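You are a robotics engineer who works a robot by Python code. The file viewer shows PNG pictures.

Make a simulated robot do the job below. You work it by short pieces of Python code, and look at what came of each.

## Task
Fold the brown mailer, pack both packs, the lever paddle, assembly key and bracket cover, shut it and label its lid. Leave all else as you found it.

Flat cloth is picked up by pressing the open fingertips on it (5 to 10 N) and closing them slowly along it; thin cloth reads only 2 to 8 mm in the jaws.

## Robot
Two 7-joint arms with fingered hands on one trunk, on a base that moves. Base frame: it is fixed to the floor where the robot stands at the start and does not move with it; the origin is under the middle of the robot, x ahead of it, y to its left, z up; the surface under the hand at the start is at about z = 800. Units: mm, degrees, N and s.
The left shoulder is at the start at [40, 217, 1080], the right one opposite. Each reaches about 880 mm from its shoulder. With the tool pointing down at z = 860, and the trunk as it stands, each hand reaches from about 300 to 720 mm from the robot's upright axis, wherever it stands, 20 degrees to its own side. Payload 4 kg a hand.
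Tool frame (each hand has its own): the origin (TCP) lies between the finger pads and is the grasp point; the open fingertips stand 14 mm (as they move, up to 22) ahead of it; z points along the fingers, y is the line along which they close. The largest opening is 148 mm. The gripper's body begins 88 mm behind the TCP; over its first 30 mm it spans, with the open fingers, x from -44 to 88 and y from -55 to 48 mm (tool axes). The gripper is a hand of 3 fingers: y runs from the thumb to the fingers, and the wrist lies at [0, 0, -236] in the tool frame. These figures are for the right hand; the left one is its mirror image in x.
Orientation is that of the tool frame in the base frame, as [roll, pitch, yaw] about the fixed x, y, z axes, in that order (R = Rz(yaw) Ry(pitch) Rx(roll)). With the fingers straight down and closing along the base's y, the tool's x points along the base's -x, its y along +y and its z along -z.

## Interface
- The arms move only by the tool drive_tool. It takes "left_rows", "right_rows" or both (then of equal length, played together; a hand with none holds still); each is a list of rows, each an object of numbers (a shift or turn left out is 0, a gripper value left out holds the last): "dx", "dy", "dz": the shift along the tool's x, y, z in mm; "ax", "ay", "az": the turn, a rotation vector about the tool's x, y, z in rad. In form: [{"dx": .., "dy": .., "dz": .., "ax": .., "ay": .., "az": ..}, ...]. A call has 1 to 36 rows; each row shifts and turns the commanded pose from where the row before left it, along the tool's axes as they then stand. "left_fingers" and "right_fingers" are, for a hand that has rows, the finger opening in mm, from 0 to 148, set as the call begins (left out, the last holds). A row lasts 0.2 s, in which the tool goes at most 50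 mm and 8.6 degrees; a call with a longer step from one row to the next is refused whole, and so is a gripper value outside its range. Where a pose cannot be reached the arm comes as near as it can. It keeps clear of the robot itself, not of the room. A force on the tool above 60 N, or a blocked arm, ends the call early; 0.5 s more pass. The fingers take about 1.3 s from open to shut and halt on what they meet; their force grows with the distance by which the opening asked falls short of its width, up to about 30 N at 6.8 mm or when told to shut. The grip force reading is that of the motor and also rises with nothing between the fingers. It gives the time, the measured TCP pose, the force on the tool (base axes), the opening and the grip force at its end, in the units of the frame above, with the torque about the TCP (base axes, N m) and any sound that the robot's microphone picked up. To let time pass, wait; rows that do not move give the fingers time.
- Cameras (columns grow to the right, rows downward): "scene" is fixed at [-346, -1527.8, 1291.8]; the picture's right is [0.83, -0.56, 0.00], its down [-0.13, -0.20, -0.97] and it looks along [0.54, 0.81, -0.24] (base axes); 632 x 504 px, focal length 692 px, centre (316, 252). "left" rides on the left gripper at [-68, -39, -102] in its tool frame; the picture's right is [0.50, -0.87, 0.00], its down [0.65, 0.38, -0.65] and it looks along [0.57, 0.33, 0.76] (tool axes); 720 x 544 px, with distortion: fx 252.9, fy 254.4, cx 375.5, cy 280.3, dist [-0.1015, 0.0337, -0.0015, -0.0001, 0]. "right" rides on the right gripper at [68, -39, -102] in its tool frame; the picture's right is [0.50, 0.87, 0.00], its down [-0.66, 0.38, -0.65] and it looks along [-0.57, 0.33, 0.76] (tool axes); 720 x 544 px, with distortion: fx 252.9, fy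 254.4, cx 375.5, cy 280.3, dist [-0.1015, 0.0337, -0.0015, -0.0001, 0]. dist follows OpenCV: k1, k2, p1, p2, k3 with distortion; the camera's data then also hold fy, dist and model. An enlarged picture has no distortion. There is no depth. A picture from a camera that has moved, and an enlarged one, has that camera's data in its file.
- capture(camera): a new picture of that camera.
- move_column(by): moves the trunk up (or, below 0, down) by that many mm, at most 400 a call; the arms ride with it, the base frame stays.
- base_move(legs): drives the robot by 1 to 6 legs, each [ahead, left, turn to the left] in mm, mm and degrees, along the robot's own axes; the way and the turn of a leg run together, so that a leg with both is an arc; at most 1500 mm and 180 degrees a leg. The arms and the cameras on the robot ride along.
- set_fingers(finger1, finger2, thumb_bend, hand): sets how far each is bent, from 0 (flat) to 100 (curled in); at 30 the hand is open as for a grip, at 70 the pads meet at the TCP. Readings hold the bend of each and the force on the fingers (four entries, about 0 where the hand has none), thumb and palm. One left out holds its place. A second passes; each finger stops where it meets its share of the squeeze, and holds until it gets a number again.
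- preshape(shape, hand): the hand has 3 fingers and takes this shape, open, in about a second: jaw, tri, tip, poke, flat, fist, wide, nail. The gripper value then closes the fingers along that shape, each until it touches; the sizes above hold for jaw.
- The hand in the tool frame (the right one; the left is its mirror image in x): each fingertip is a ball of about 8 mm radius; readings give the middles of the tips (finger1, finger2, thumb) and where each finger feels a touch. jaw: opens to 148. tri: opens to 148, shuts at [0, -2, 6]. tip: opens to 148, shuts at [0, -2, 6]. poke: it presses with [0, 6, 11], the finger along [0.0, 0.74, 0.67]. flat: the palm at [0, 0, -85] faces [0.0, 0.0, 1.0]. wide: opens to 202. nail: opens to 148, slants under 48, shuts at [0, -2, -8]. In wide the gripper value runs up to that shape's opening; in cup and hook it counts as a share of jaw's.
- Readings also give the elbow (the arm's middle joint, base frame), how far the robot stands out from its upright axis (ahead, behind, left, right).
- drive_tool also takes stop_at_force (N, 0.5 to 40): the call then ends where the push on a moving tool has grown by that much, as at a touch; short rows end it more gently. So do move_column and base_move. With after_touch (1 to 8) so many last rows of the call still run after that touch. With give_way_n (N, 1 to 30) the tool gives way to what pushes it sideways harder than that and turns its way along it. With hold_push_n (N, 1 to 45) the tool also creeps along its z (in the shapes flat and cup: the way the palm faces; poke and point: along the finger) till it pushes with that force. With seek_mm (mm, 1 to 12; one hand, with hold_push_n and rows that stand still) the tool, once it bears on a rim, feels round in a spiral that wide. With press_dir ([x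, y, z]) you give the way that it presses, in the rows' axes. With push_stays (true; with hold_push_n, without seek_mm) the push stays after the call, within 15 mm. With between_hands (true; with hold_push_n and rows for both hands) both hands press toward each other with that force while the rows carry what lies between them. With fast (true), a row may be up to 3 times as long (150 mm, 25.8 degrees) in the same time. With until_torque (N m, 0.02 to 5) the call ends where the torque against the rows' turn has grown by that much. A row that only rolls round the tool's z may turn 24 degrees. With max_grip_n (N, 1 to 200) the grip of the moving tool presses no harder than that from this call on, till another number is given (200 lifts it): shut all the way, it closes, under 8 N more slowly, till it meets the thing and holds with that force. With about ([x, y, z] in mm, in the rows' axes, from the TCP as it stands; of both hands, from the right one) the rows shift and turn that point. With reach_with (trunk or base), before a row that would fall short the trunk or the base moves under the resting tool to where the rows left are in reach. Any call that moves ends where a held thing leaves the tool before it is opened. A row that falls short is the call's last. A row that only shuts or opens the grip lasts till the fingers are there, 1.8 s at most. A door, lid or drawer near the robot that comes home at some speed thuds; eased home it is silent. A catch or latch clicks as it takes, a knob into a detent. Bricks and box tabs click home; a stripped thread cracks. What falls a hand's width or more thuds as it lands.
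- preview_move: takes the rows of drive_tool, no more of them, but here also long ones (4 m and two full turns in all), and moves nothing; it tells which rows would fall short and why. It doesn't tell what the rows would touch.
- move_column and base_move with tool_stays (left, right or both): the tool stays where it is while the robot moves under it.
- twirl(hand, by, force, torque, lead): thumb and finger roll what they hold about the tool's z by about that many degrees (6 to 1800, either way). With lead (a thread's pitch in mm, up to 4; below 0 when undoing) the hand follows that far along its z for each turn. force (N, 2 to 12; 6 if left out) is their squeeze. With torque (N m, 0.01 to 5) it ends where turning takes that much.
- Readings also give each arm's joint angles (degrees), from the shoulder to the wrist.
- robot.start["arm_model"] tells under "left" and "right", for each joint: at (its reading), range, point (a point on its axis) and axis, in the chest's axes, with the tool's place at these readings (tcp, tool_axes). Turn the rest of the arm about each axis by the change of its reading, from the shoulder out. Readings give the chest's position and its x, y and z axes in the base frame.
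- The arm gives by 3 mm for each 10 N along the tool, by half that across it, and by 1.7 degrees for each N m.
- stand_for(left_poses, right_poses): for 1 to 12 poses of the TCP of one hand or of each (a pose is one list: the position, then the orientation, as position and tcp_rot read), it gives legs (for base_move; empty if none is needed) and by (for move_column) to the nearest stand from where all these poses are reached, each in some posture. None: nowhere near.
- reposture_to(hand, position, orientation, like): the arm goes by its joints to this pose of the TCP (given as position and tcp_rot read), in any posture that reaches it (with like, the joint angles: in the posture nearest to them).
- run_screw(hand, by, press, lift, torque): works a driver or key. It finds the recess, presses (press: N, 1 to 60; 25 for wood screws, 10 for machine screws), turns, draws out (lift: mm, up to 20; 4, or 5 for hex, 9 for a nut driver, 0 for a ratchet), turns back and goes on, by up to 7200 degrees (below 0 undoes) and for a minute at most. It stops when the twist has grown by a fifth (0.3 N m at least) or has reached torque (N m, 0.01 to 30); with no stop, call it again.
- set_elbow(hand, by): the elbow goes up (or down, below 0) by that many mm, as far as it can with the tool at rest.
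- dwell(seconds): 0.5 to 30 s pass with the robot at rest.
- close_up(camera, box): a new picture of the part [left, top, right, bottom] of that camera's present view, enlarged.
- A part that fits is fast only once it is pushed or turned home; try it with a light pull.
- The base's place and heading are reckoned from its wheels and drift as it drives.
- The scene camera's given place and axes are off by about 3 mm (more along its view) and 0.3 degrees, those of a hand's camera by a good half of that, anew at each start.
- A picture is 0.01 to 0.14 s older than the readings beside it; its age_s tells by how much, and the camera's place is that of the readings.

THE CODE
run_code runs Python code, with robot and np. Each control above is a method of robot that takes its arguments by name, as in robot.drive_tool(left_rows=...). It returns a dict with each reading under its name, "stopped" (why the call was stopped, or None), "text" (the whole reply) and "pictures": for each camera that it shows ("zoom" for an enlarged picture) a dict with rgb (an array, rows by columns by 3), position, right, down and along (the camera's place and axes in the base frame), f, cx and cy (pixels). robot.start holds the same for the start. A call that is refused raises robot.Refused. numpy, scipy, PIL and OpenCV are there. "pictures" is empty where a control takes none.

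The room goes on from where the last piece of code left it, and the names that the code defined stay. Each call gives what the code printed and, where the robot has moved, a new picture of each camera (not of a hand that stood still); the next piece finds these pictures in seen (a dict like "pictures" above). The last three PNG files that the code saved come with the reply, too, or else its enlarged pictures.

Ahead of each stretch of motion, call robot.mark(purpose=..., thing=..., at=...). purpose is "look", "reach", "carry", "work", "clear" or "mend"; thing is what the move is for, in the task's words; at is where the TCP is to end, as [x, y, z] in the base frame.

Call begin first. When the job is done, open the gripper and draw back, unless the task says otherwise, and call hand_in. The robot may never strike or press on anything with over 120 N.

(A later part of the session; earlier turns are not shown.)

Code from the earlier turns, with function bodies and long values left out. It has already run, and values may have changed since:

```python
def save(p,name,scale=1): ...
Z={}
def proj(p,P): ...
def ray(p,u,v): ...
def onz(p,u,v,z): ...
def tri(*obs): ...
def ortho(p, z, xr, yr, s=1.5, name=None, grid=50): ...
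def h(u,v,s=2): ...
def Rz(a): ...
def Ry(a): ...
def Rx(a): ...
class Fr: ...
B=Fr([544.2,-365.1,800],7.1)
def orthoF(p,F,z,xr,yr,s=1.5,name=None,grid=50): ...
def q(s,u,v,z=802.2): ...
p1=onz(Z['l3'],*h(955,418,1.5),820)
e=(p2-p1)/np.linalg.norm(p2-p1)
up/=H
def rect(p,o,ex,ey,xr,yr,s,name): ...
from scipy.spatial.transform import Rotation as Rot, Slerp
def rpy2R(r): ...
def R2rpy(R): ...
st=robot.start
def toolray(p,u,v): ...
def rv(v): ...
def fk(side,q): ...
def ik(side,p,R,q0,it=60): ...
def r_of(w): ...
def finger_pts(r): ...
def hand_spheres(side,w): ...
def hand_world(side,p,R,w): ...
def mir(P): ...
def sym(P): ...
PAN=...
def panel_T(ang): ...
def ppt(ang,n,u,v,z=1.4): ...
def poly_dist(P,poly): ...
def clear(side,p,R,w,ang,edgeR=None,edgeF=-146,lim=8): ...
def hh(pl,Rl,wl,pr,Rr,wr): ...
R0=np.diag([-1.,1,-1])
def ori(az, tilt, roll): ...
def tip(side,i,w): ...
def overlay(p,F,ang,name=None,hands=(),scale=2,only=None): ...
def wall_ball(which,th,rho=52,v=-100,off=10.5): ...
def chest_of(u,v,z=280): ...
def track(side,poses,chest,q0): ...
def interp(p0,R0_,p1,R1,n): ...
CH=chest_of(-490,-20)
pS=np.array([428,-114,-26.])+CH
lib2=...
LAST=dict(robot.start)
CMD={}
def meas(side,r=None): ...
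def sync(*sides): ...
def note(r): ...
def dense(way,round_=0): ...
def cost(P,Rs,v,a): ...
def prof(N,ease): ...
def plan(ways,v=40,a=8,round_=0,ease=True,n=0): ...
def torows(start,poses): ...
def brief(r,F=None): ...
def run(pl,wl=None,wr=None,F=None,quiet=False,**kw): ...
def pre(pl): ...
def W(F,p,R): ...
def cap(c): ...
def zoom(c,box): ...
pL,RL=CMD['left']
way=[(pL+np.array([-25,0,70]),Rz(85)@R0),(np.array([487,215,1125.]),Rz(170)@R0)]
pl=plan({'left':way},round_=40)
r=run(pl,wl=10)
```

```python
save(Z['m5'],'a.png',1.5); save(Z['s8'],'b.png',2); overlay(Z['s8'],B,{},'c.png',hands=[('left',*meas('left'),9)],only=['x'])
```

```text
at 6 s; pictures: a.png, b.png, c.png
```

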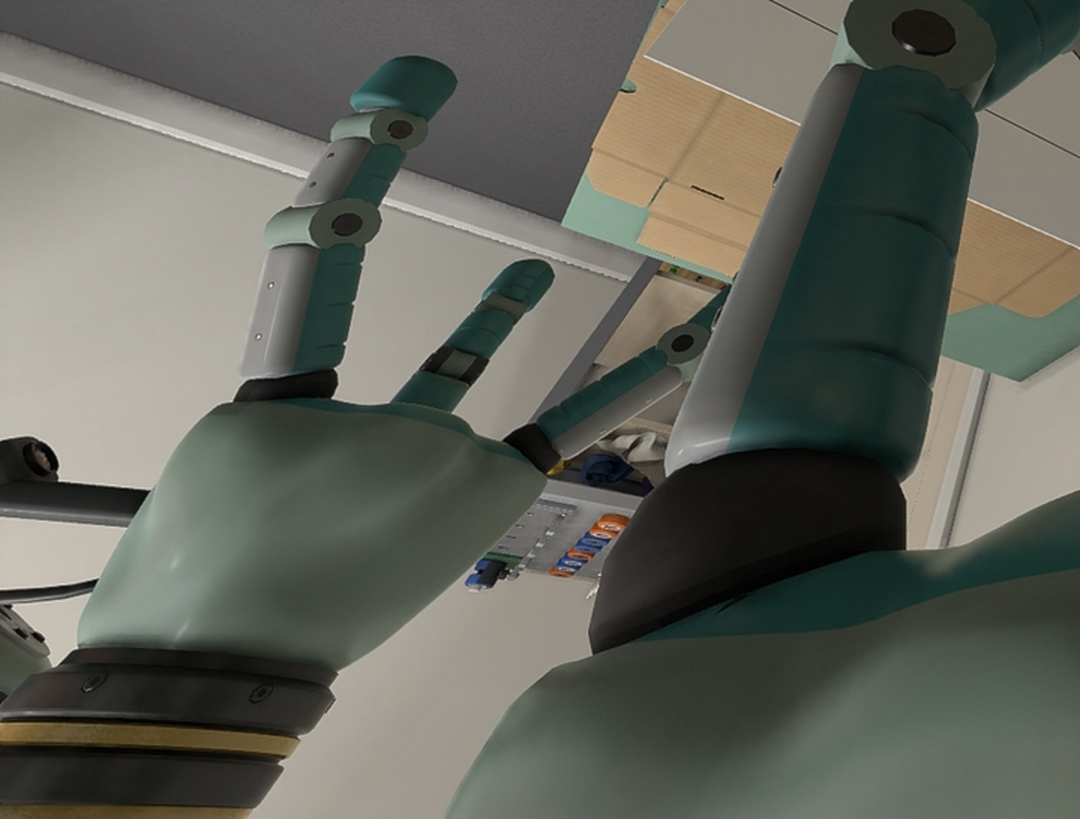

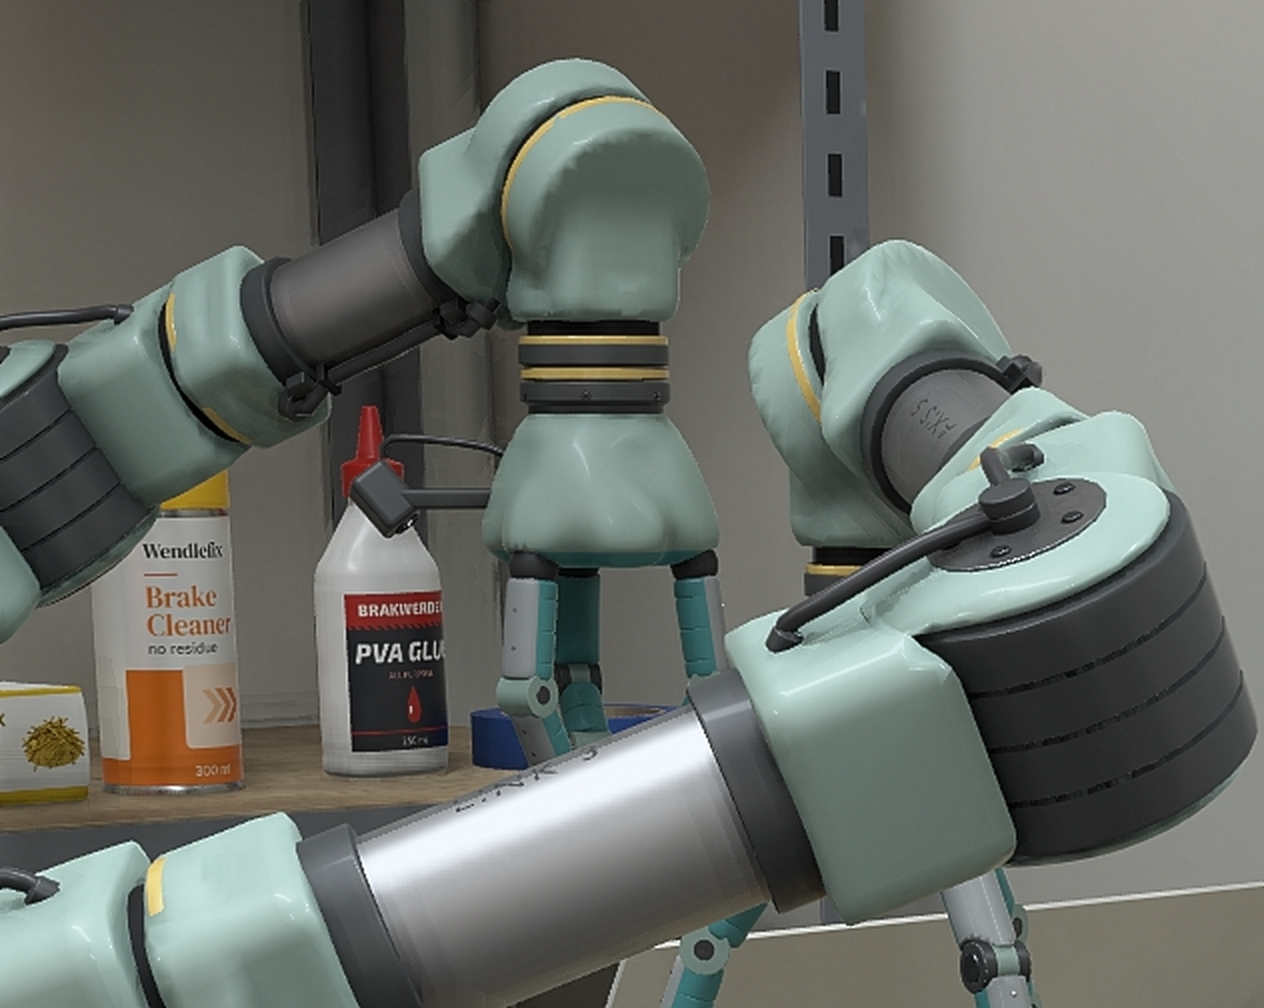

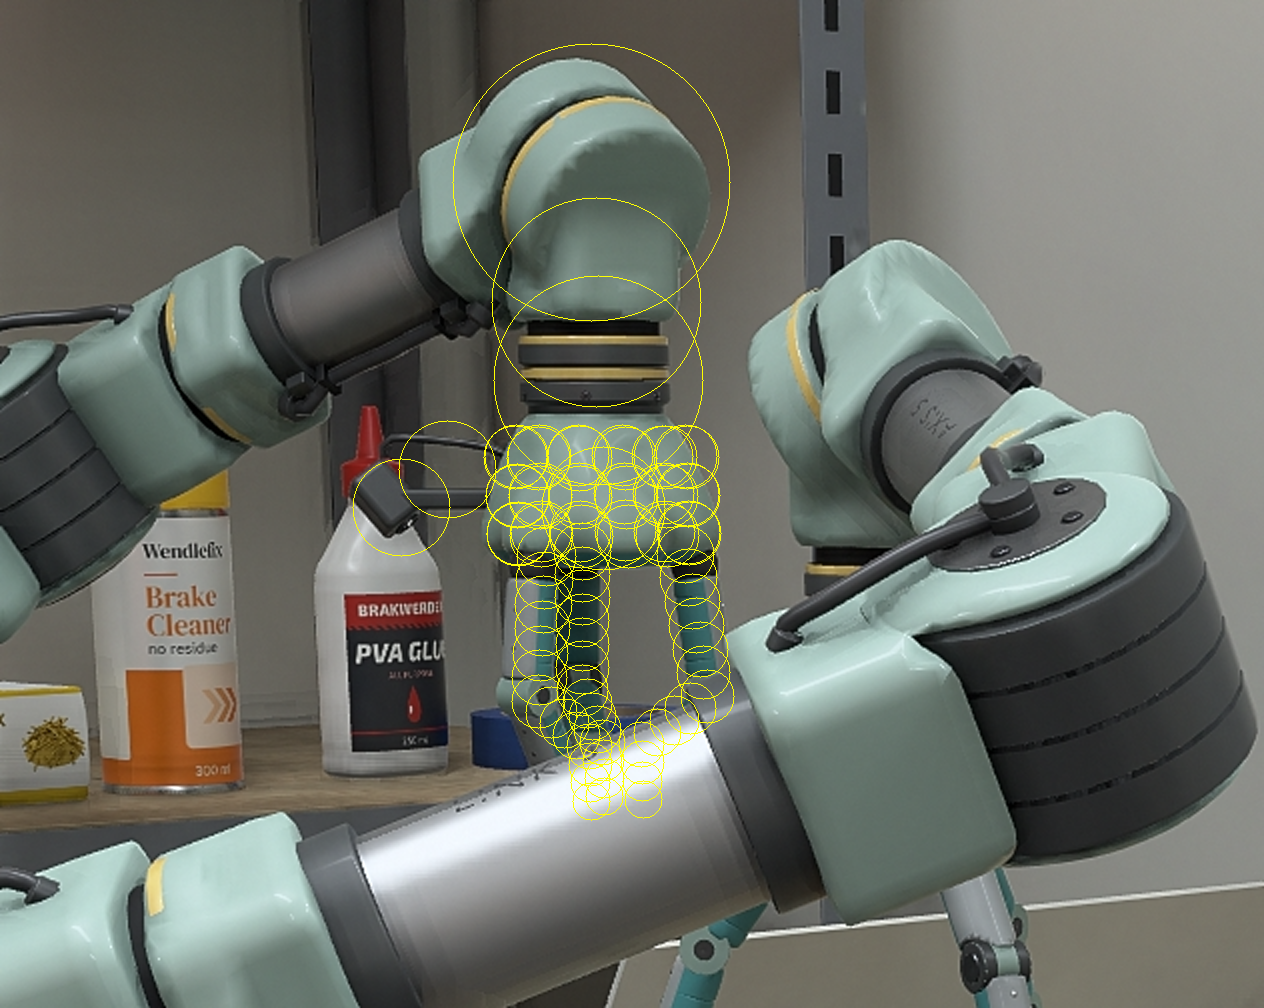

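```python
def finger_pts(r):
    b=np.array([38.,-90]); j3=np.array([r-1,-16.]); L1,L2=51.5,34
    d=j3-b; D=min(np.linalg.norm(d),L1+L2-0.2); a=np.arctan2(d[0],d[1]); be=np.arccos((L1*L1+D*D-L2*L2)/(2*L1*D))
    j2=b+L1*np.array([np.sin(a+be),np.cos(a+be)])
    return [b,j2,j3,np.array([r,6.])]
print([finger_pts(r)[1] for r in (8,13,35,58,82)])
for uv in [(0,35),(560,222),(640,258)]: print('floor edge',B.l(onz(Z['m5'],*h(*uv,1.5),0)))
tgt=B.w([-485,-215,0])[:2]; cur=np.array([-3.5,0.]); hd=-0.1
mid=cur+(Rz(hd+3.7)@[0,-60,0])[:2]; d=(Rz(7.4).T@[*(tgt-mid),0])[:2]; print(tgt,d)
legs=[[0,-60,7.5],[float(d[0]),float(d[1]),0]]
ok=max(B.l(onz(Z['m5'],*h(*uv,1.5),0))[1] for uv in [(0,35),(560,222),(640,258)])<-900
if ok:
    robot.mark(purpose='reach',thing='brown mailer',at=[544,-365,1125])
    r=note(robot.base_move(legs=legs)); sync(); brief(r,B); print(LAST['robot x, y, heading'],LAST['chest position'])
```

```text
[array([ 32.2, -38.8]), array([ 37.5, -38.5]), array([ 56.1, -41.8]), array([ 68. , -48.2]), array([ 66.3, -47. ])]
floor edge [-1449.2 -2048.1  -800. ]
floor edge [ -318.2 -1995.7  -800. ]
floor edge [  -84.3 -2044.5  -800. ]
[  89.5 -638.4] [  14.  -585.2]
t 10.0 stopped: None
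  left pos [ 554.3 -377.1 1126.9] box [  8.5 -13.2 326.9] err [0. 0. 0.] 0.0 F [-0.6, -0.5, -0.6] T [-0.04, 0.01, -0.05] w 9.1 g 0.0 ff [0.1, 0.1, 0.0, 0.1, 0.0, 0.0]
  right pos [ 544.  -707.2 1048.3] box [ -42.5 -339.5  248.3] err [0. 0. 0.] 0.0 F [-0.1, 0.2, -0.2] T [0.02, -0.02, -0.01] w 148.2 g 0.0 ff [0.0, 0.1, 0.0, 0.0, 0.0, 0.0]
[97.3, -648.4, 6.8] [100.7, -647.1, 1079.8]
at 10 s; pictures: scene, right, left
```

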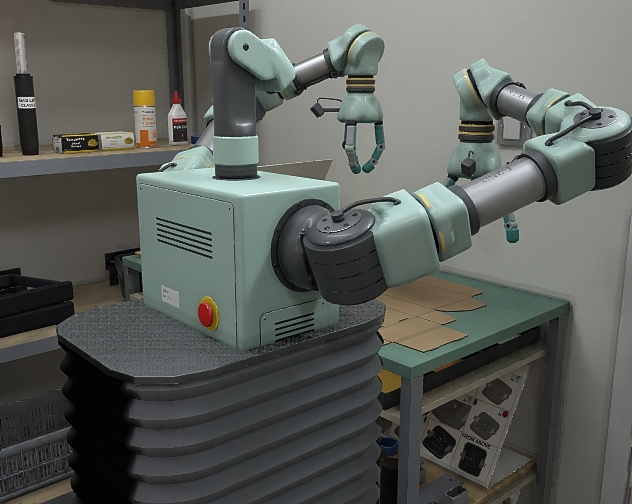

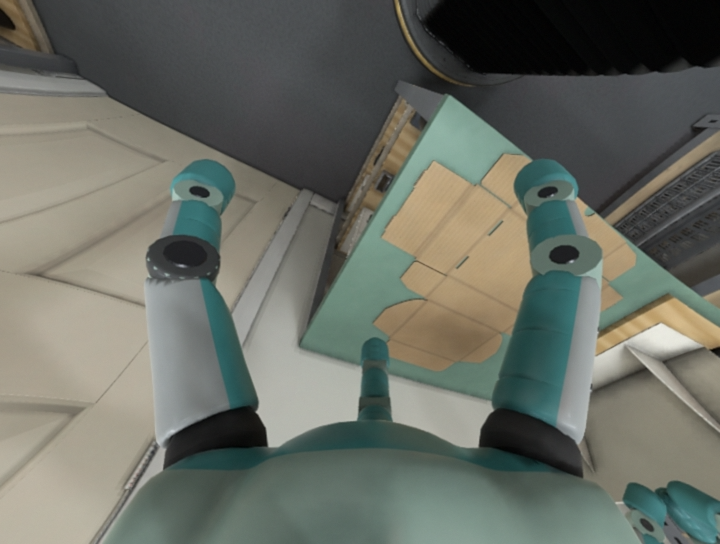

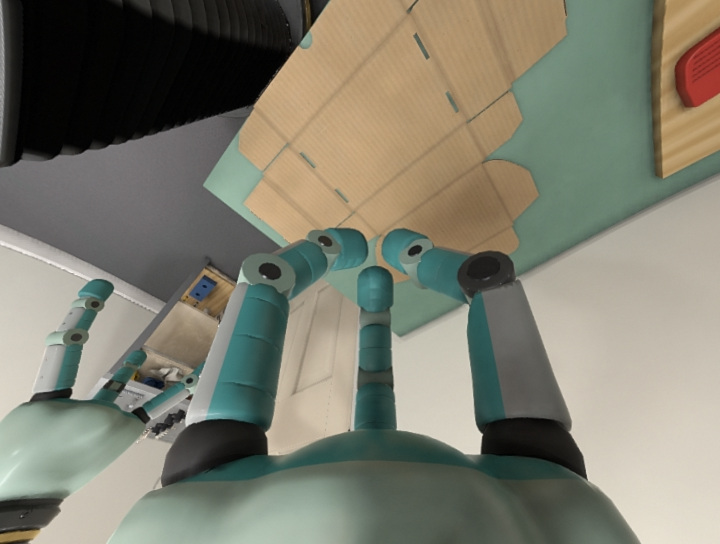

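```python
Z['a1']=zoom('left',[190,0,580,300]); Z['a2']=zoom('right',[290,80,650,400])
orthoF(Z['a1'],B,2.8,(-200,400),(-320,320),2,'a.png'); orthoF(Z['a2'],B,2.8,(-200,400),(-320,320),2,'b.png')
print(B.l([97.3,-648.4,0]))
```

```text
[-478.5 -225.9 -800. ]
at 10 s; pictures: a.png, b.png
```

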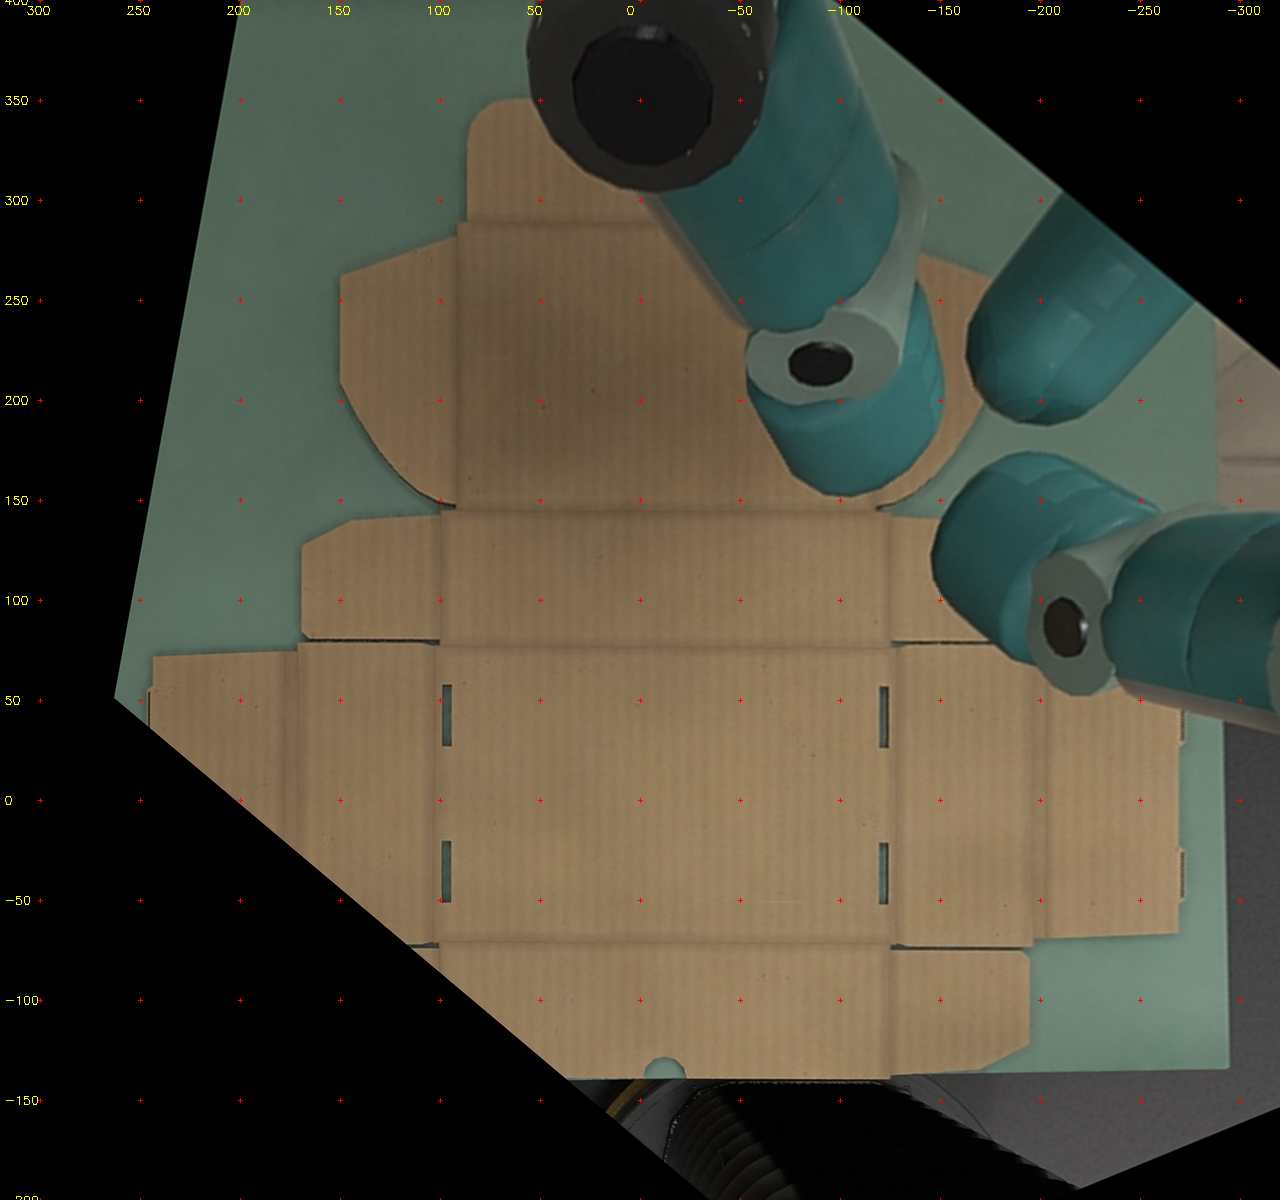

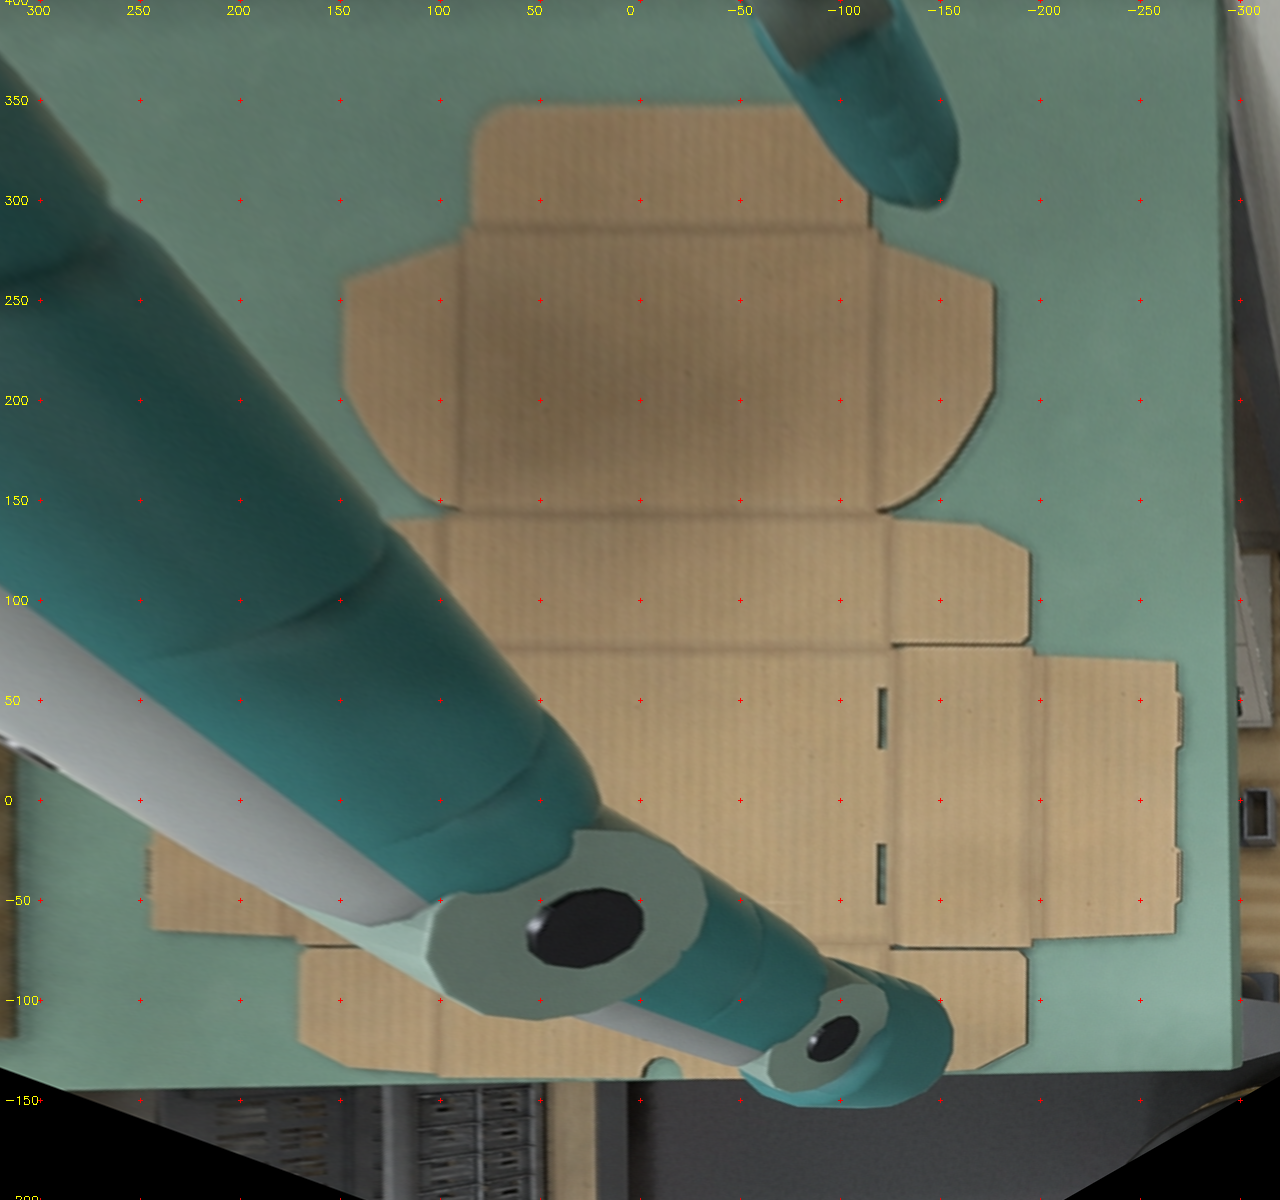

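```python
T=Fr(B.w([2.5,-12.3,0]),7.0); TS=Fr(T.o,T.yaw)   # TS: where the start place of the blank lies in the present wheel frame
def fix(p):
    q=dict(p); M=TS.R@B.R.T; q['position']=TS.w(B.l(p['position']))
    for k in('right','down','along'): q[k]=M@p[k]
    return q
X=Fr(T.w([-45,-196,0]),7.0)   # planned place of the blank
robot.mark(purpose='reach',thing='brown mailer',at=list(T.w([5,0,22])))
r=note(robot.move_column(by=-80)); sync()
wR=100
def wallpose(which,th,fi,roll,w,tilt,az=90,**k):
    R=ori(az,tilt,0)@Rz(az-90)@Rz(-roll) if False else Rz(az-90)@ori(90,tilt,0)@Rz(-roll)
    return wall_ball(which,th,**k)-R@tip('right',fi,w),R
pf,Rf=wallpose('front',-20,1,-10,wR,90)
pT=T.l(X.w(pf)); print(pT)
wayR=[W(T,[-130,-375,90],ori(90,45,0)@Rz(5)),W(T,pT+[0,-35,10],Rf),W(T,pT,Rf)]
wayL=[W(T,[5,0,22],ori(0,0,150))]
pl=plan({'left':wayL,'right':wayR},round_=40); pre(pl)
for p,R in pl['right']:
    c=clear('right',T.l(p),T.R.T@R,148,{},edgeR=-283,edgeF=-138,lim=20)
    if c: print(T.l(p),c)
```

```text
[-218.8 -302.   -46.1]
14 rows; preview: every row is in reach
left fingertips at the last pose, as now bent (base frame): [[541.0, -378.0, 814.0], [562.0, -386.0, 814.0], [559.0, -364.0, 814.0]]
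right fingertips at the last pose, as now bent (base frame): [[304.0, -705.0, 806.0], [442.0, -688.0, 781.0], [352.0, -699.0, 672.0]]
[-218.8 -302.   -46.1] {'table': (5.5, 'f2d')}
at 12 s; pictures: scene, right, left
```

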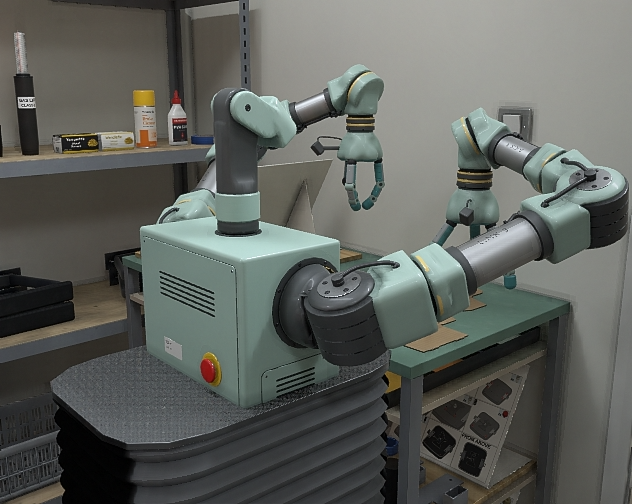

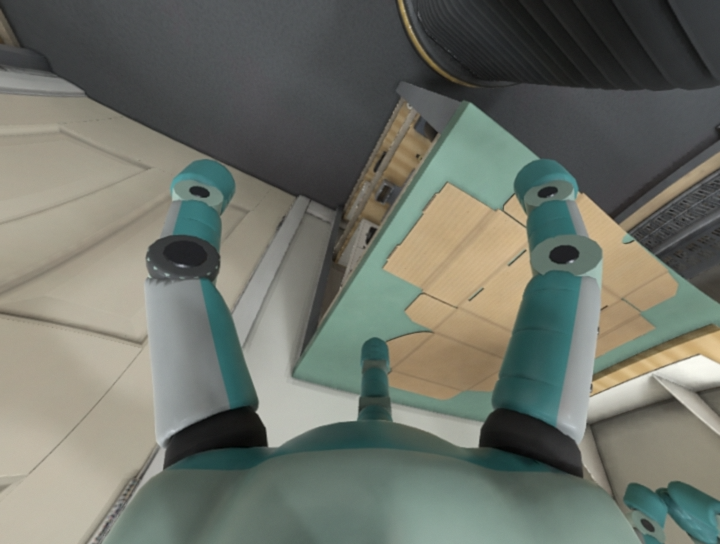

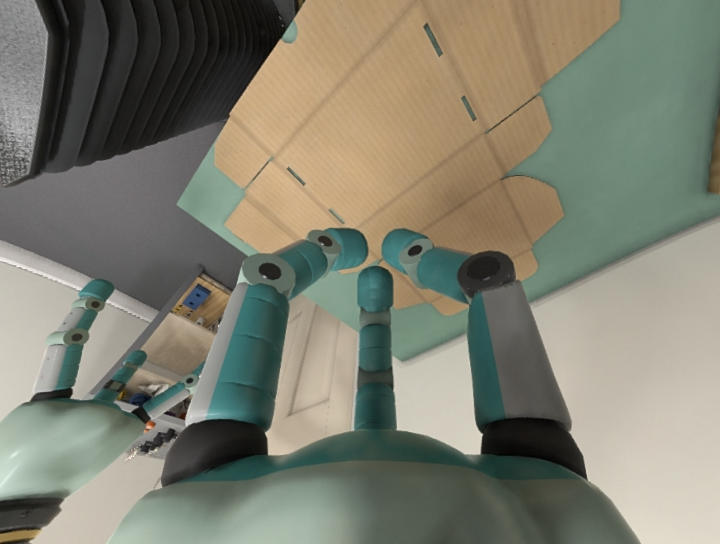

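```python
wR=130
def froll(th): return np.interp(th,[-20,0,120],[15,15,-25])
def ftilt(th): return np.interp(th,[-20,30,120],[90,90,65])
for th in (-20,0,20,45,70,90,120,135):
    p,R=wallpose('front',th,1,froll(th),wR,ftilt(th)); print(th,p,clear('right',p,R,wR,{'front':max(th,0)},edgeR=-86,edgeF=-93),hh(np.array([5,0,16.8]),ori(0,0,150),3,p,R,wR),clear('left',np.array([5,0,16.8]),ori(0,0,150),3,{'front':max(th,0)}))
pf,Rf=wallpose('front',-22,1,15,wR,90); pT=T.l(X.w(pf))
wayR=[W(T,[-130,-380,90],ori(90,45,0)@Rz(-7)),W(T,pT+[0,-40,10],Rf),W(T,pT,Rf)]
pl=plan({'left':wayL,'right':wayR},round_=40,n=18); pre(pl)
for p,R in pl['right']:
    c=clear('right',T.l(p),T.R.T@R,140,{},edgeR=-283,edgeF=-138,lim=20)
    if c: print(T.l(p),c)
r=run(pl,wl=3,wr=wR,F=T); print(LAST['right_joint angles'],LAST['right_fingertips'],LAST['left_fingertips'])
```

```text
-20 [-170.9 -106.   -77.9] {} (138.7, 'f1p', 'f2d') {'floor': (0.0, 'f1d'), 'table': (2.8, 'f1d')}
0 [-177.6 -106.   -60.7] {'front': (0.8, 'f2d'), 'feR': (-0.1, 'f2p')} (134.7, 'f1p', 'f2d') {'floor': (0.0, 'f1d'), 'table': (2.8, 'f1d')}
20 [-183.7 -106.   -36. ] {'front': (0.9, 'f2d'), 'feR': (0.3, 'f2p')} (128.2, 'f1p', 'f2d') {'floor': (0.0, 'f1d'), 'table': (2.8, 'f1d')}
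45 [-181.4 -108.6   -5.2] {'front': (0.2, 'f2d'), 'feR': (-2.3, 'f2p')} (117.4, 'f1p', 'f2d') {'floor': (0.0, 'f1d'), 'table': (2.8, 'f1d')}
70 [-169.5 -111.1   21.4] {'front': (-0.0, 'f2d'), 'feR': (-3.0, 'f2p')} (105.0, 'f1p', 'f2d') {'floor': (0.0, 'f1d'), 'table': (2.8, 'f1d')}
90 [-155.  -111.2   37. ] {'front': (0.9, 'f2d'), 'feR': (0.6, 'f2m')} (95.4, 'f1p', 'f2d') {'floor': (0.0, 'f1d'), 'table': (2.8, 'f1d')}
120 [-129.8 -108.1   48.5] {'front': (1.1, 'f2d'), 'feR': (3.7, 'f2d')} (84.3, 'body', 'f2d') {'floor': (0.0, 'f1d'), 'front': (-0.7, 'f1p'), 'table': (2.8, 'f1d')}
135 [-117.4 -108.1   42.4] {'front': (1.1, 'f2d'), 'feR': (4.3, 'f2d')} (78.6, 'f2p', 'f2d') {'floor': (0.0, 'f1d'), 'front': (-7.8, 'f1m'), 'table': (2.8, 'f1d')}
18 rows; preview: right hand would fall short: row 17, 18 (row 17: the arm would meet the robot's body; short by 17.0 mm and 0.0 degrees; the last pose is in reach with the trunk moved by -50.0 mm; with reach_with the robot looks for a place from which the rows are in reach)
left fingertips at the last pose, as now bent (base frame): [[541.0, -378.0, 814.0], [562.0, -386.0, 814.0], [559.0, -364.0, 814.0]]
right fingertips at the last pose, as now bent (base frame): [[291.0, -707.0, 741.0], [427.0, -690.0, 778.0], [391.0, -694.0, 641.0]]
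[-214.9 -302.   -79.4] {'table': (17.3, 'f2d')}
t 16.2 stopped: None
  left pos [ 551.4 -374.6  826.4] box [ 3.5  2.  26.4] err [-1.8  1.8  4.4] 0.3 F [-0.8, -0.9, -0.8] T [0.0, -0.04, 0.0] w 2.6 g 0.0 ff [0.0, 0.1, 0.1, 0.0, 0.0, 0.0]
  right pos [ 374.6 -731.1  730.2] box [-215.5 -330.3  -69.8] err [  2.9 -28.2   9.6] 0.3 F [0.4, 0.6, 0.0] T [-0.03, 0.01, 0.01] w 128.7 g 0.1 ff [0.0, 0.0, 0.1, 0.1, 0.0, 0.1]
  | right hand out of reach, approached as far as the arm can: row 17 (row 17: the arm would meet the robot's body; short by 19.0 mm and 0.0 degrees)
  | left joints allow a turn about the tool's z of: [260.0, -110.0]
  | right joints allow a turn about the tool's z of: [50.0, 0.0]
[0.4, 61.8, -38.2, 121.6, -45.8, 52.3, 43.7] [[63.2, 35.4, 6.0], [-63.0, 35.4, 5.9], [0.2, -73.1, 5.8]] [[-8.1, 4.1, 6.4], [8.4, 5.5, 6.5], [0.0, -8.6, 6.1]]
at 16 s; pictures: scene, right, left
```

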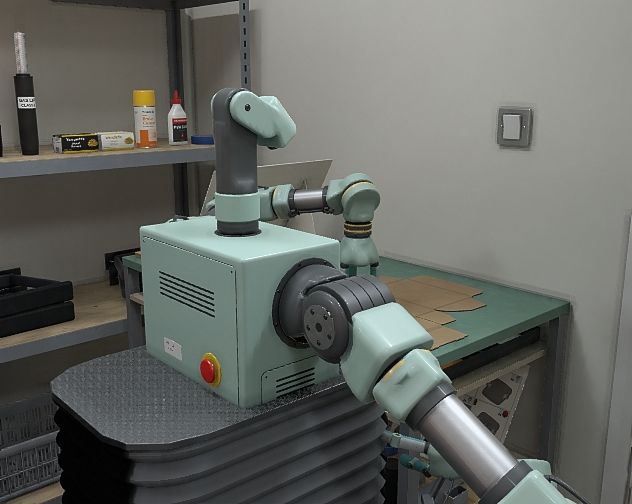

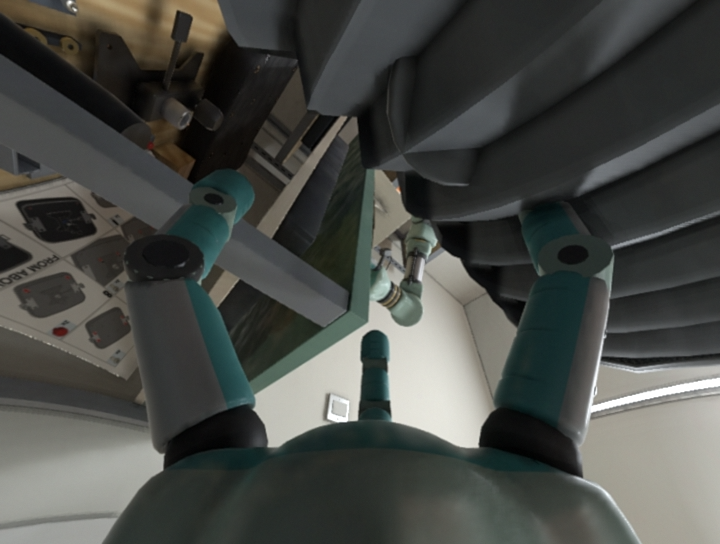

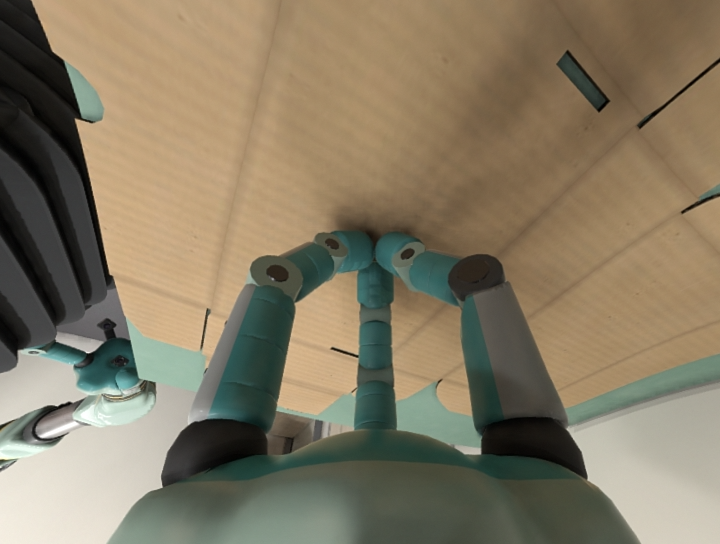

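```python
sync()
def prev(side,poses,show=True):
    r=robot.preview_move(**{side+'_rows':torows(CMD[side],poses)}); t=r['text'].split('\n')[0]
    if show: print(len(poses),t[:330])
    return t
def broll(th): return np.interp(th,[-20,0,120],[-135,-135,-95])
for du in (0,-15,-30,-45):
    X=Fr(T.w([du,-199,0]),7.0); print('du',du)
    prev('right',[W(X,*wallpose('front',th,1,froll(th),wR,ftilt(th))) for th in (-20,0,20,45,70,90,120)])
    for az in (90,75):
        prev('right',[W(X,[-100,-330,60],ori(90,80,0)),W(X,[100,-330,-40],ori(90,90,0)@Rz(-50))]+[W(X,*wallpose('back',th,1,-broll(th)-30,wR,ftilt(th),az=np.interp(th,[0,70],[az,90]))) for th in (-20,0,20,45,70,90,120)])
```

```text
du 0
7 every row is in reach
9 right hand would fall short: row 2, 3, 4, 5, 6 (row 2: the arm is stretched; short by 34.0 mm and 8.0 degrees; another posture of the arm reaches the last pose; with reach_with the robot looks for a place from which the rows are in reach)
9 right hand would fall short: row 2, 3 (row 2: the arm is stretched; short by 34.0 mm and 8.0 degrees; another posture of the arm reaches the last pose; with reach_with the robot looks for a place from which the rows are in reach)
du -15
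7 every row is in reach
9 right hand would fall short: row 2, 3, 4, 5 (row 2: the arm is stretched; short by 21.0 mm and 5.0 degrees; another posture of the arm reaches the last pose; with reach_with the robot looks for a place from which the rows are in reach)
9 right hand would fall short: row 2, 3 (row 2: the arm is stretched; short by 21.0 mm and 5.0 degrees; another posture of the arm reaches the last pose; with reach_with the robot looks for a place from which the rows are in reach)
du -30
7 right hand would fall short: row 1 (row 1: the arm would meet the robot's body; short by 20.0 mm and 0.0 degrees; another posture of the arm reaches the last pose; with reach_with the robot looks for a place from which the rows are in reach)
9 right hand would fall short: row 2, 3, 4 (row 2: the arm is stretched; short by 9.0 mm and 2.0 degrees; another posture of the arm reaches the last pose; with reach_with the robot looks for a place from which the rows are in reach)
9 right hand would fall short: row 2 (row 2: the arm is stretched; short by 9.0 mm and 2.0 degrees; another posture of the arm reaches the last pose; with reach_with the robot looks for a place from which the rows are in reach)
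du -45
7 right hand would fall short: row 1 (row 1: the arm would meet the robot's body; short by 19.0 mm and 0.0 degrees; another posture of the arm reaches the last pose; with reach_with the robot looks for a place from which the rows are in reach)
9 every row is in reach
9 every row is in reach
at 16 s; pictures: scene
```

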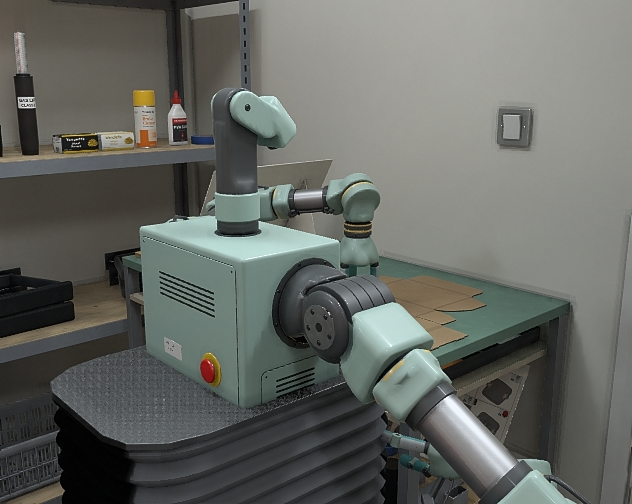

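```python
robot.mark(purpose='work',thing='brown mailer',at=list(T.w([-21,-197,16])))
r=note(robot.drive_tool(left_rows=[{}]*5,hold_push_n=10,push_stays=True)); sync('left'); brief(r,T)
p0,RL=CMD['left']; print(LAST['left_fingertips'])
if LAST['left_ft_force'][2]>6 or abs(LAST['left_ft_force'][2])>6:
    pl=plan({'left':[(p0+T.R@np.array([-25,-199,0]),RL)]},v=16)
    r=run(pl,F=T,hold_push_n=10,push_stays=True)
```

```text
t 17.7 stopped: None
  left pos [ 551.6 -375.   817.9] box [ 3.6  1.6 17.9] err [0. 0. 0.] 0.0 F [-2.2, 0.6, 11.0] T [-0.02, 0.05, 0.0] w 4.3 g 0.0 ff [7.9, 1.8, 0.0, 0.0, 1.5, 0.1]
  right pos [ 374.4 -731.1  730.2] box [-215.7 -330.3  -69.8] err [-0.2  0.   0. ] 0.1 F [0.4, -0.2, -0.1] T [-0.01, 0.02, -0.01] w 128.7 g 0.1 ff [0.0, 0.1, 0.1, 0.0, 0.0, 0.0]
  | left_touch: [[-6.4, 5.0, 14.3], [5.8, 6.1, 15.3], [-1.1, -10.9, 14.5]]
  | left joints allow a turn about the tool's z of: [260.0, -110.0]
[[-7.6, 3.7, 5.5], [8.4, 5.5, 6.5], [0.0, -8.6, 6.1]]
t 21.3 stopped: None
  left pos [ 552.6 -575.2  818.1] box [ -19.8 -197.3   18.1] err [1.6 0.4 0.2] 0.1 F [0.4, 3.5, 9.2] T [0.07, 0.03, -0.01] w 3.7 g 0.1 ff [2.7, 1.7, 0.1, 0.0, 5.0, 0.0]
  right pos [ 374.6 -731.   730.3] box [-215.4 -330.2  -69.7] err [0.  0.1 0.1] 0.1 F [0.7, -0.2, 0.0] T [0.0, -0.03, -0.02] w 128.7 g 0.0 ff [0.0, 0.1, 0.1, 0.1, 0.1, 0.0]
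  | left_touch: [[-4.8, 3.1, 13.9], [5.1, 5.4, 13.6], [-1.0, -11.1, 14.7]]
  | left joints allow a turn about the tool's z of: [280.0, -90.0]
at 21 s; pictures: scene, left
```

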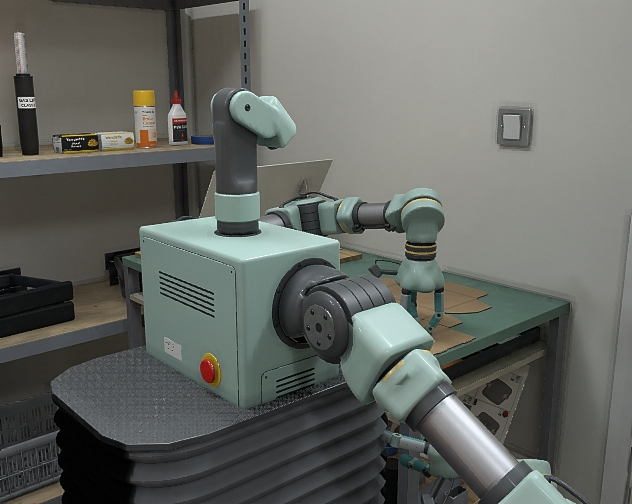

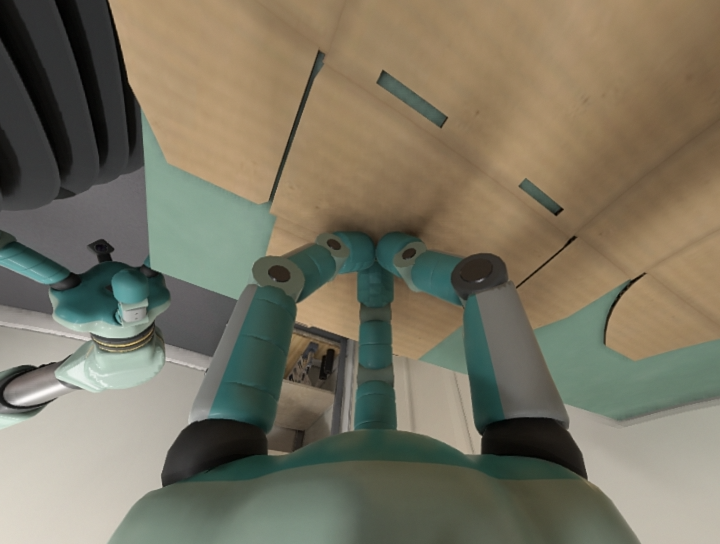

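```python
Z['b1']=zoom('left',[100,0,720,460]); orthoF(Z['b1'],T,2.8,(-200,300),(-320,120),2.5,'a.png')
Z['b2']=fix(zoom('scene',[370,250,580,390])); overlay(Z['b2'],T,{},'b.png')
r=robot.capture(camera='left'); print(r['text'])
```

```text
taken
at 21 s; pictures: a.png, b.png
```

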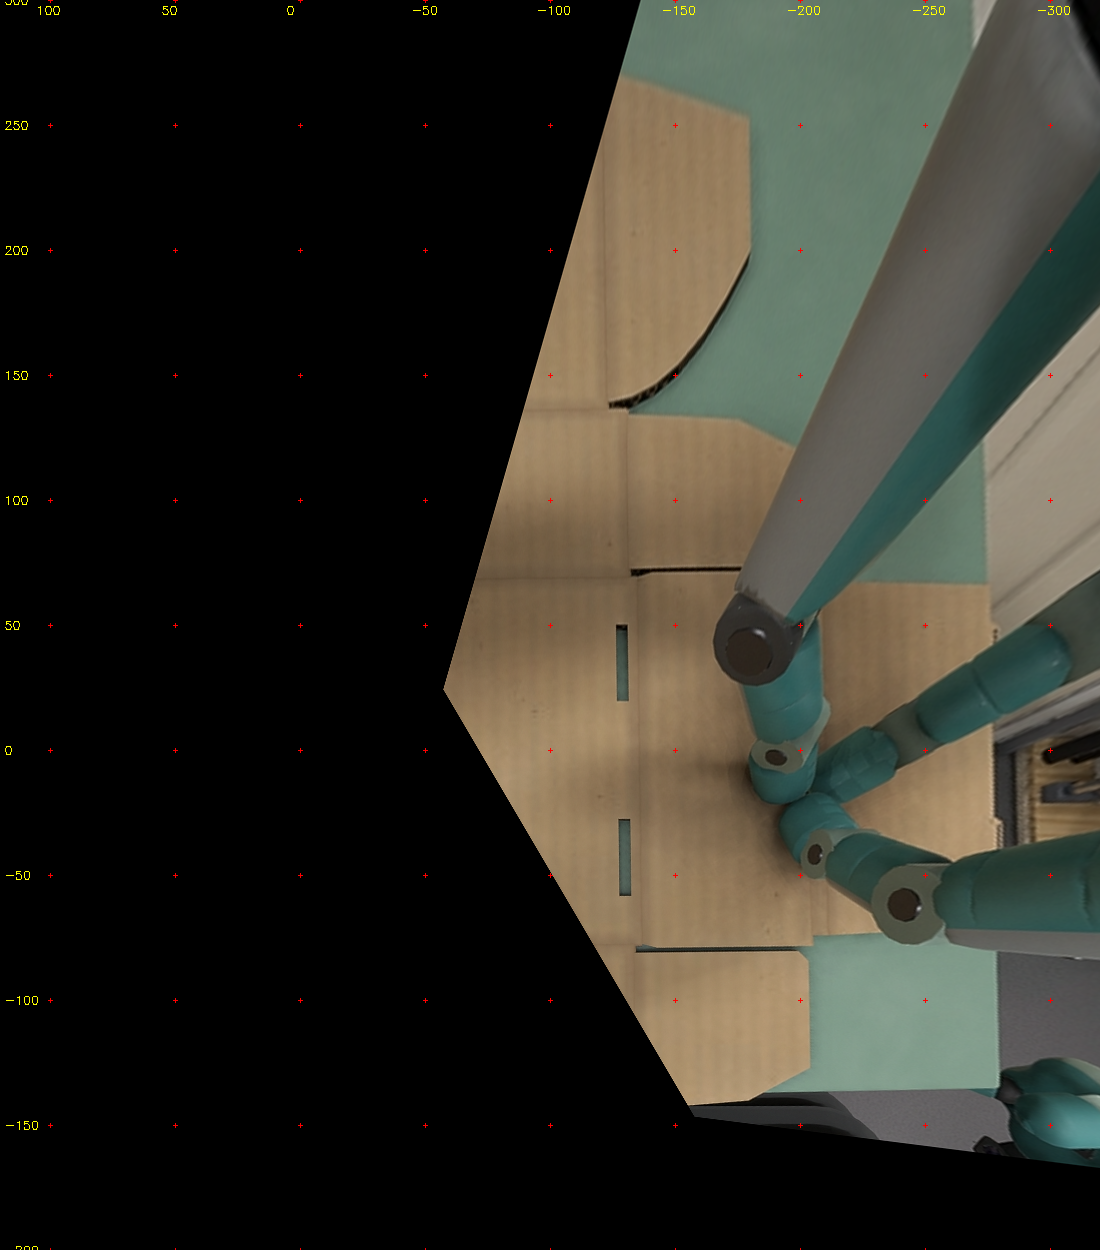

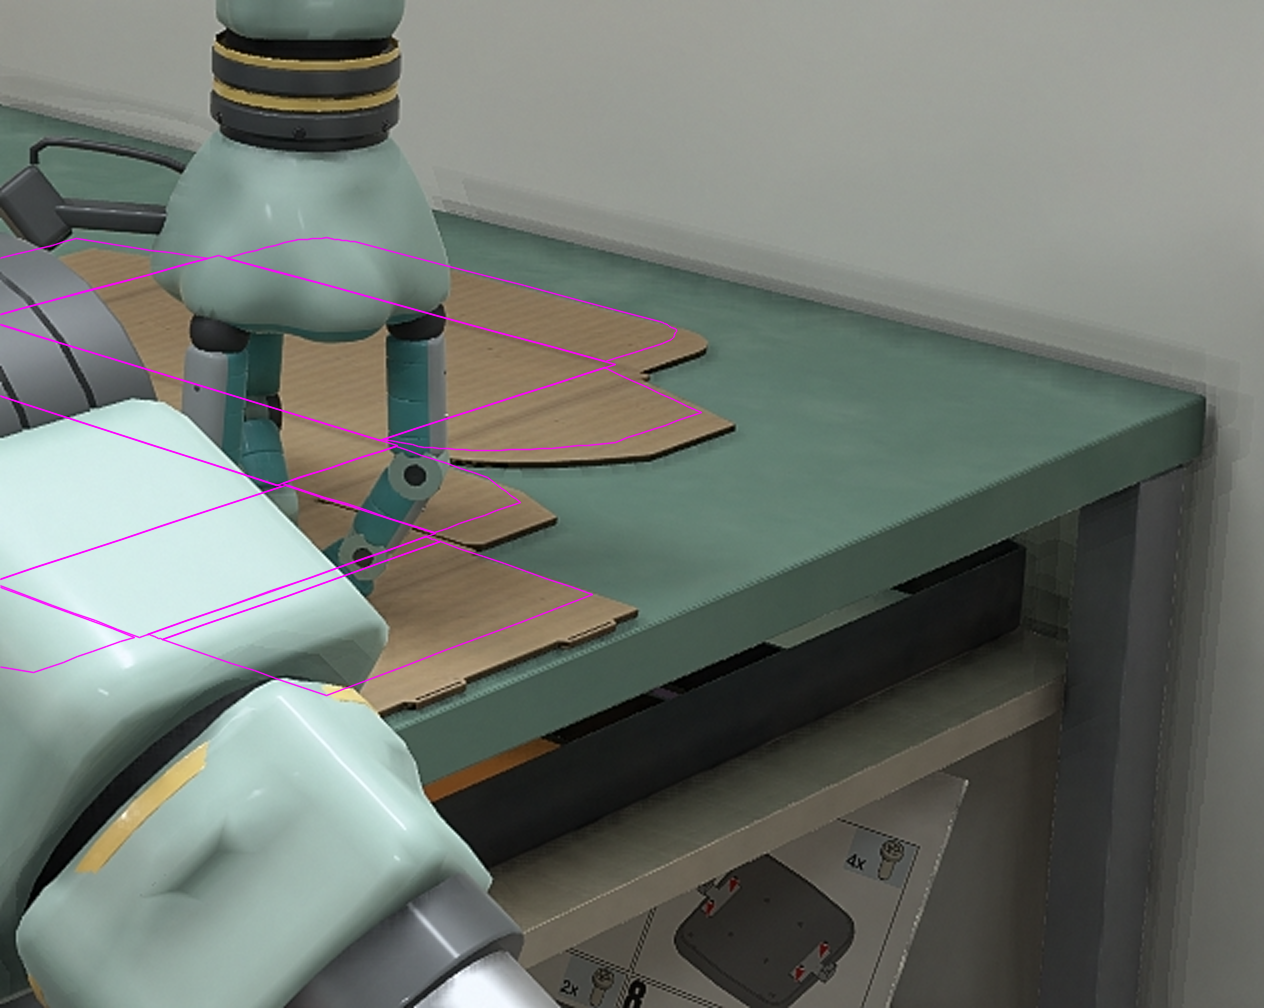

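```python
def area_c(P):
    P=np.array(P,float); x,y=P.T; x2,y2=np.roll(x,-1),np.roll(y,-1); c=x*y2-x2*y; A=c.sum()/2; return abs(A),np.array([((x+x2)*c).sum(),((y+y2)*c).sum()])/(6*A)
ac=[area_c(v[2]) for v in PAN.values()]; print('area',sum(a for a,c in ac),'centroid',sum(a*c for a,c in ac)/sum(a for a,c in ac))
X0=Fr(T.w([-5,-19.7,0]),7.6)
wL=139; Rp=ori(56.5+180,-2.5,146.5)
Rp=ori(236.5,-2.0,146.5)
for i in range(3): print(Rp@tip('left',i,wL))
if (Rp@tip('left',2,wL))[2]<(Rp@tip('left',0,wL))[2]: Rp=ori(236.5,2.0,146.5)
A_=np.array([0,256+6.5,8.]); pc=A_-Rp@tip('left',0,wL)
print([pc+Rp@tip('left',i,wL) for i in range(3)])
ps=pc+[0,7,4]
p0,RL=CMD['left']
way=[(p0+[0,0,35],RL),W(X0,ps+[0,-25,50],Rp),W(X0,ps+[0,0,25],Rp),W(X0,ps,Rp)]
pl=plan({'left':way},round_=25); t=prev('left',pl['left'])
print([T.l(X0.w(ps+Rp@tip('left',i,wL))) for i in range(3)])
if 'every row' in t:
    robot.mark(purpose='mend',thing='brown mailer',at=list(X0.w(ps)))
    r=run(pl,wl=wL,F=T); print(LAST['left_fingertips'],LAST['left_elbow'])
```

```text
area 176172.0 centroid [73.7 -0. ]
[-77.2   4.9  -7.3]
[ 34.7 -69.2  -7.3]
[42.9 64.8 -3.3]
[array([  0. , 262.5,   8. ]), array([111.9, 188.4,   8. ]), array([120.1, 322.3,  12.1])]
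15 every row is in reach
[array([ -7.8, 249.8,  12. ]), array([104.9, 176.9,  12. ]), array([111.6, 310.9,  16.1])]
t 25.0 stopped: None
  left pos [ 587.4 -123.9  813.3] box [ 69.8 246.4  13.3] err [ 0.2  0.8 -6. ] 0.3 F [0.0, -0.3, 0.1] T [-0.03, 0.01, 0.0] w 139.3 g 0.1 ff [0.3, 0.4, 0.0, 0.0, 0.0, 0.0]
  right pos [ 373.8 -731.1  731.1] box [-216.3 -330.2  -68.9] err [-0.8  0.   0.9] 0.0 F [0.4, 0.5, 0.0] T [0.0, -0.01, -0.01] w 128.7 g 0.1 ff [0.0, 0.0, 0.0, 0.0, 0.1, 0.0]
  | left_touch: [[-67.0, 39.3, 12.5], [66.5, 39.2, 12.7], -]
  | left joints allow a turn about the tool's z of: [210.0, -150.0]
[[-66.4, 39.4, 5.8], [66.5, 38.7, 6.2], [-0.1, -77.5, 6.6]] [300.9, -121.6, 1037.2]
at 25 s; pictures: scene, left
```

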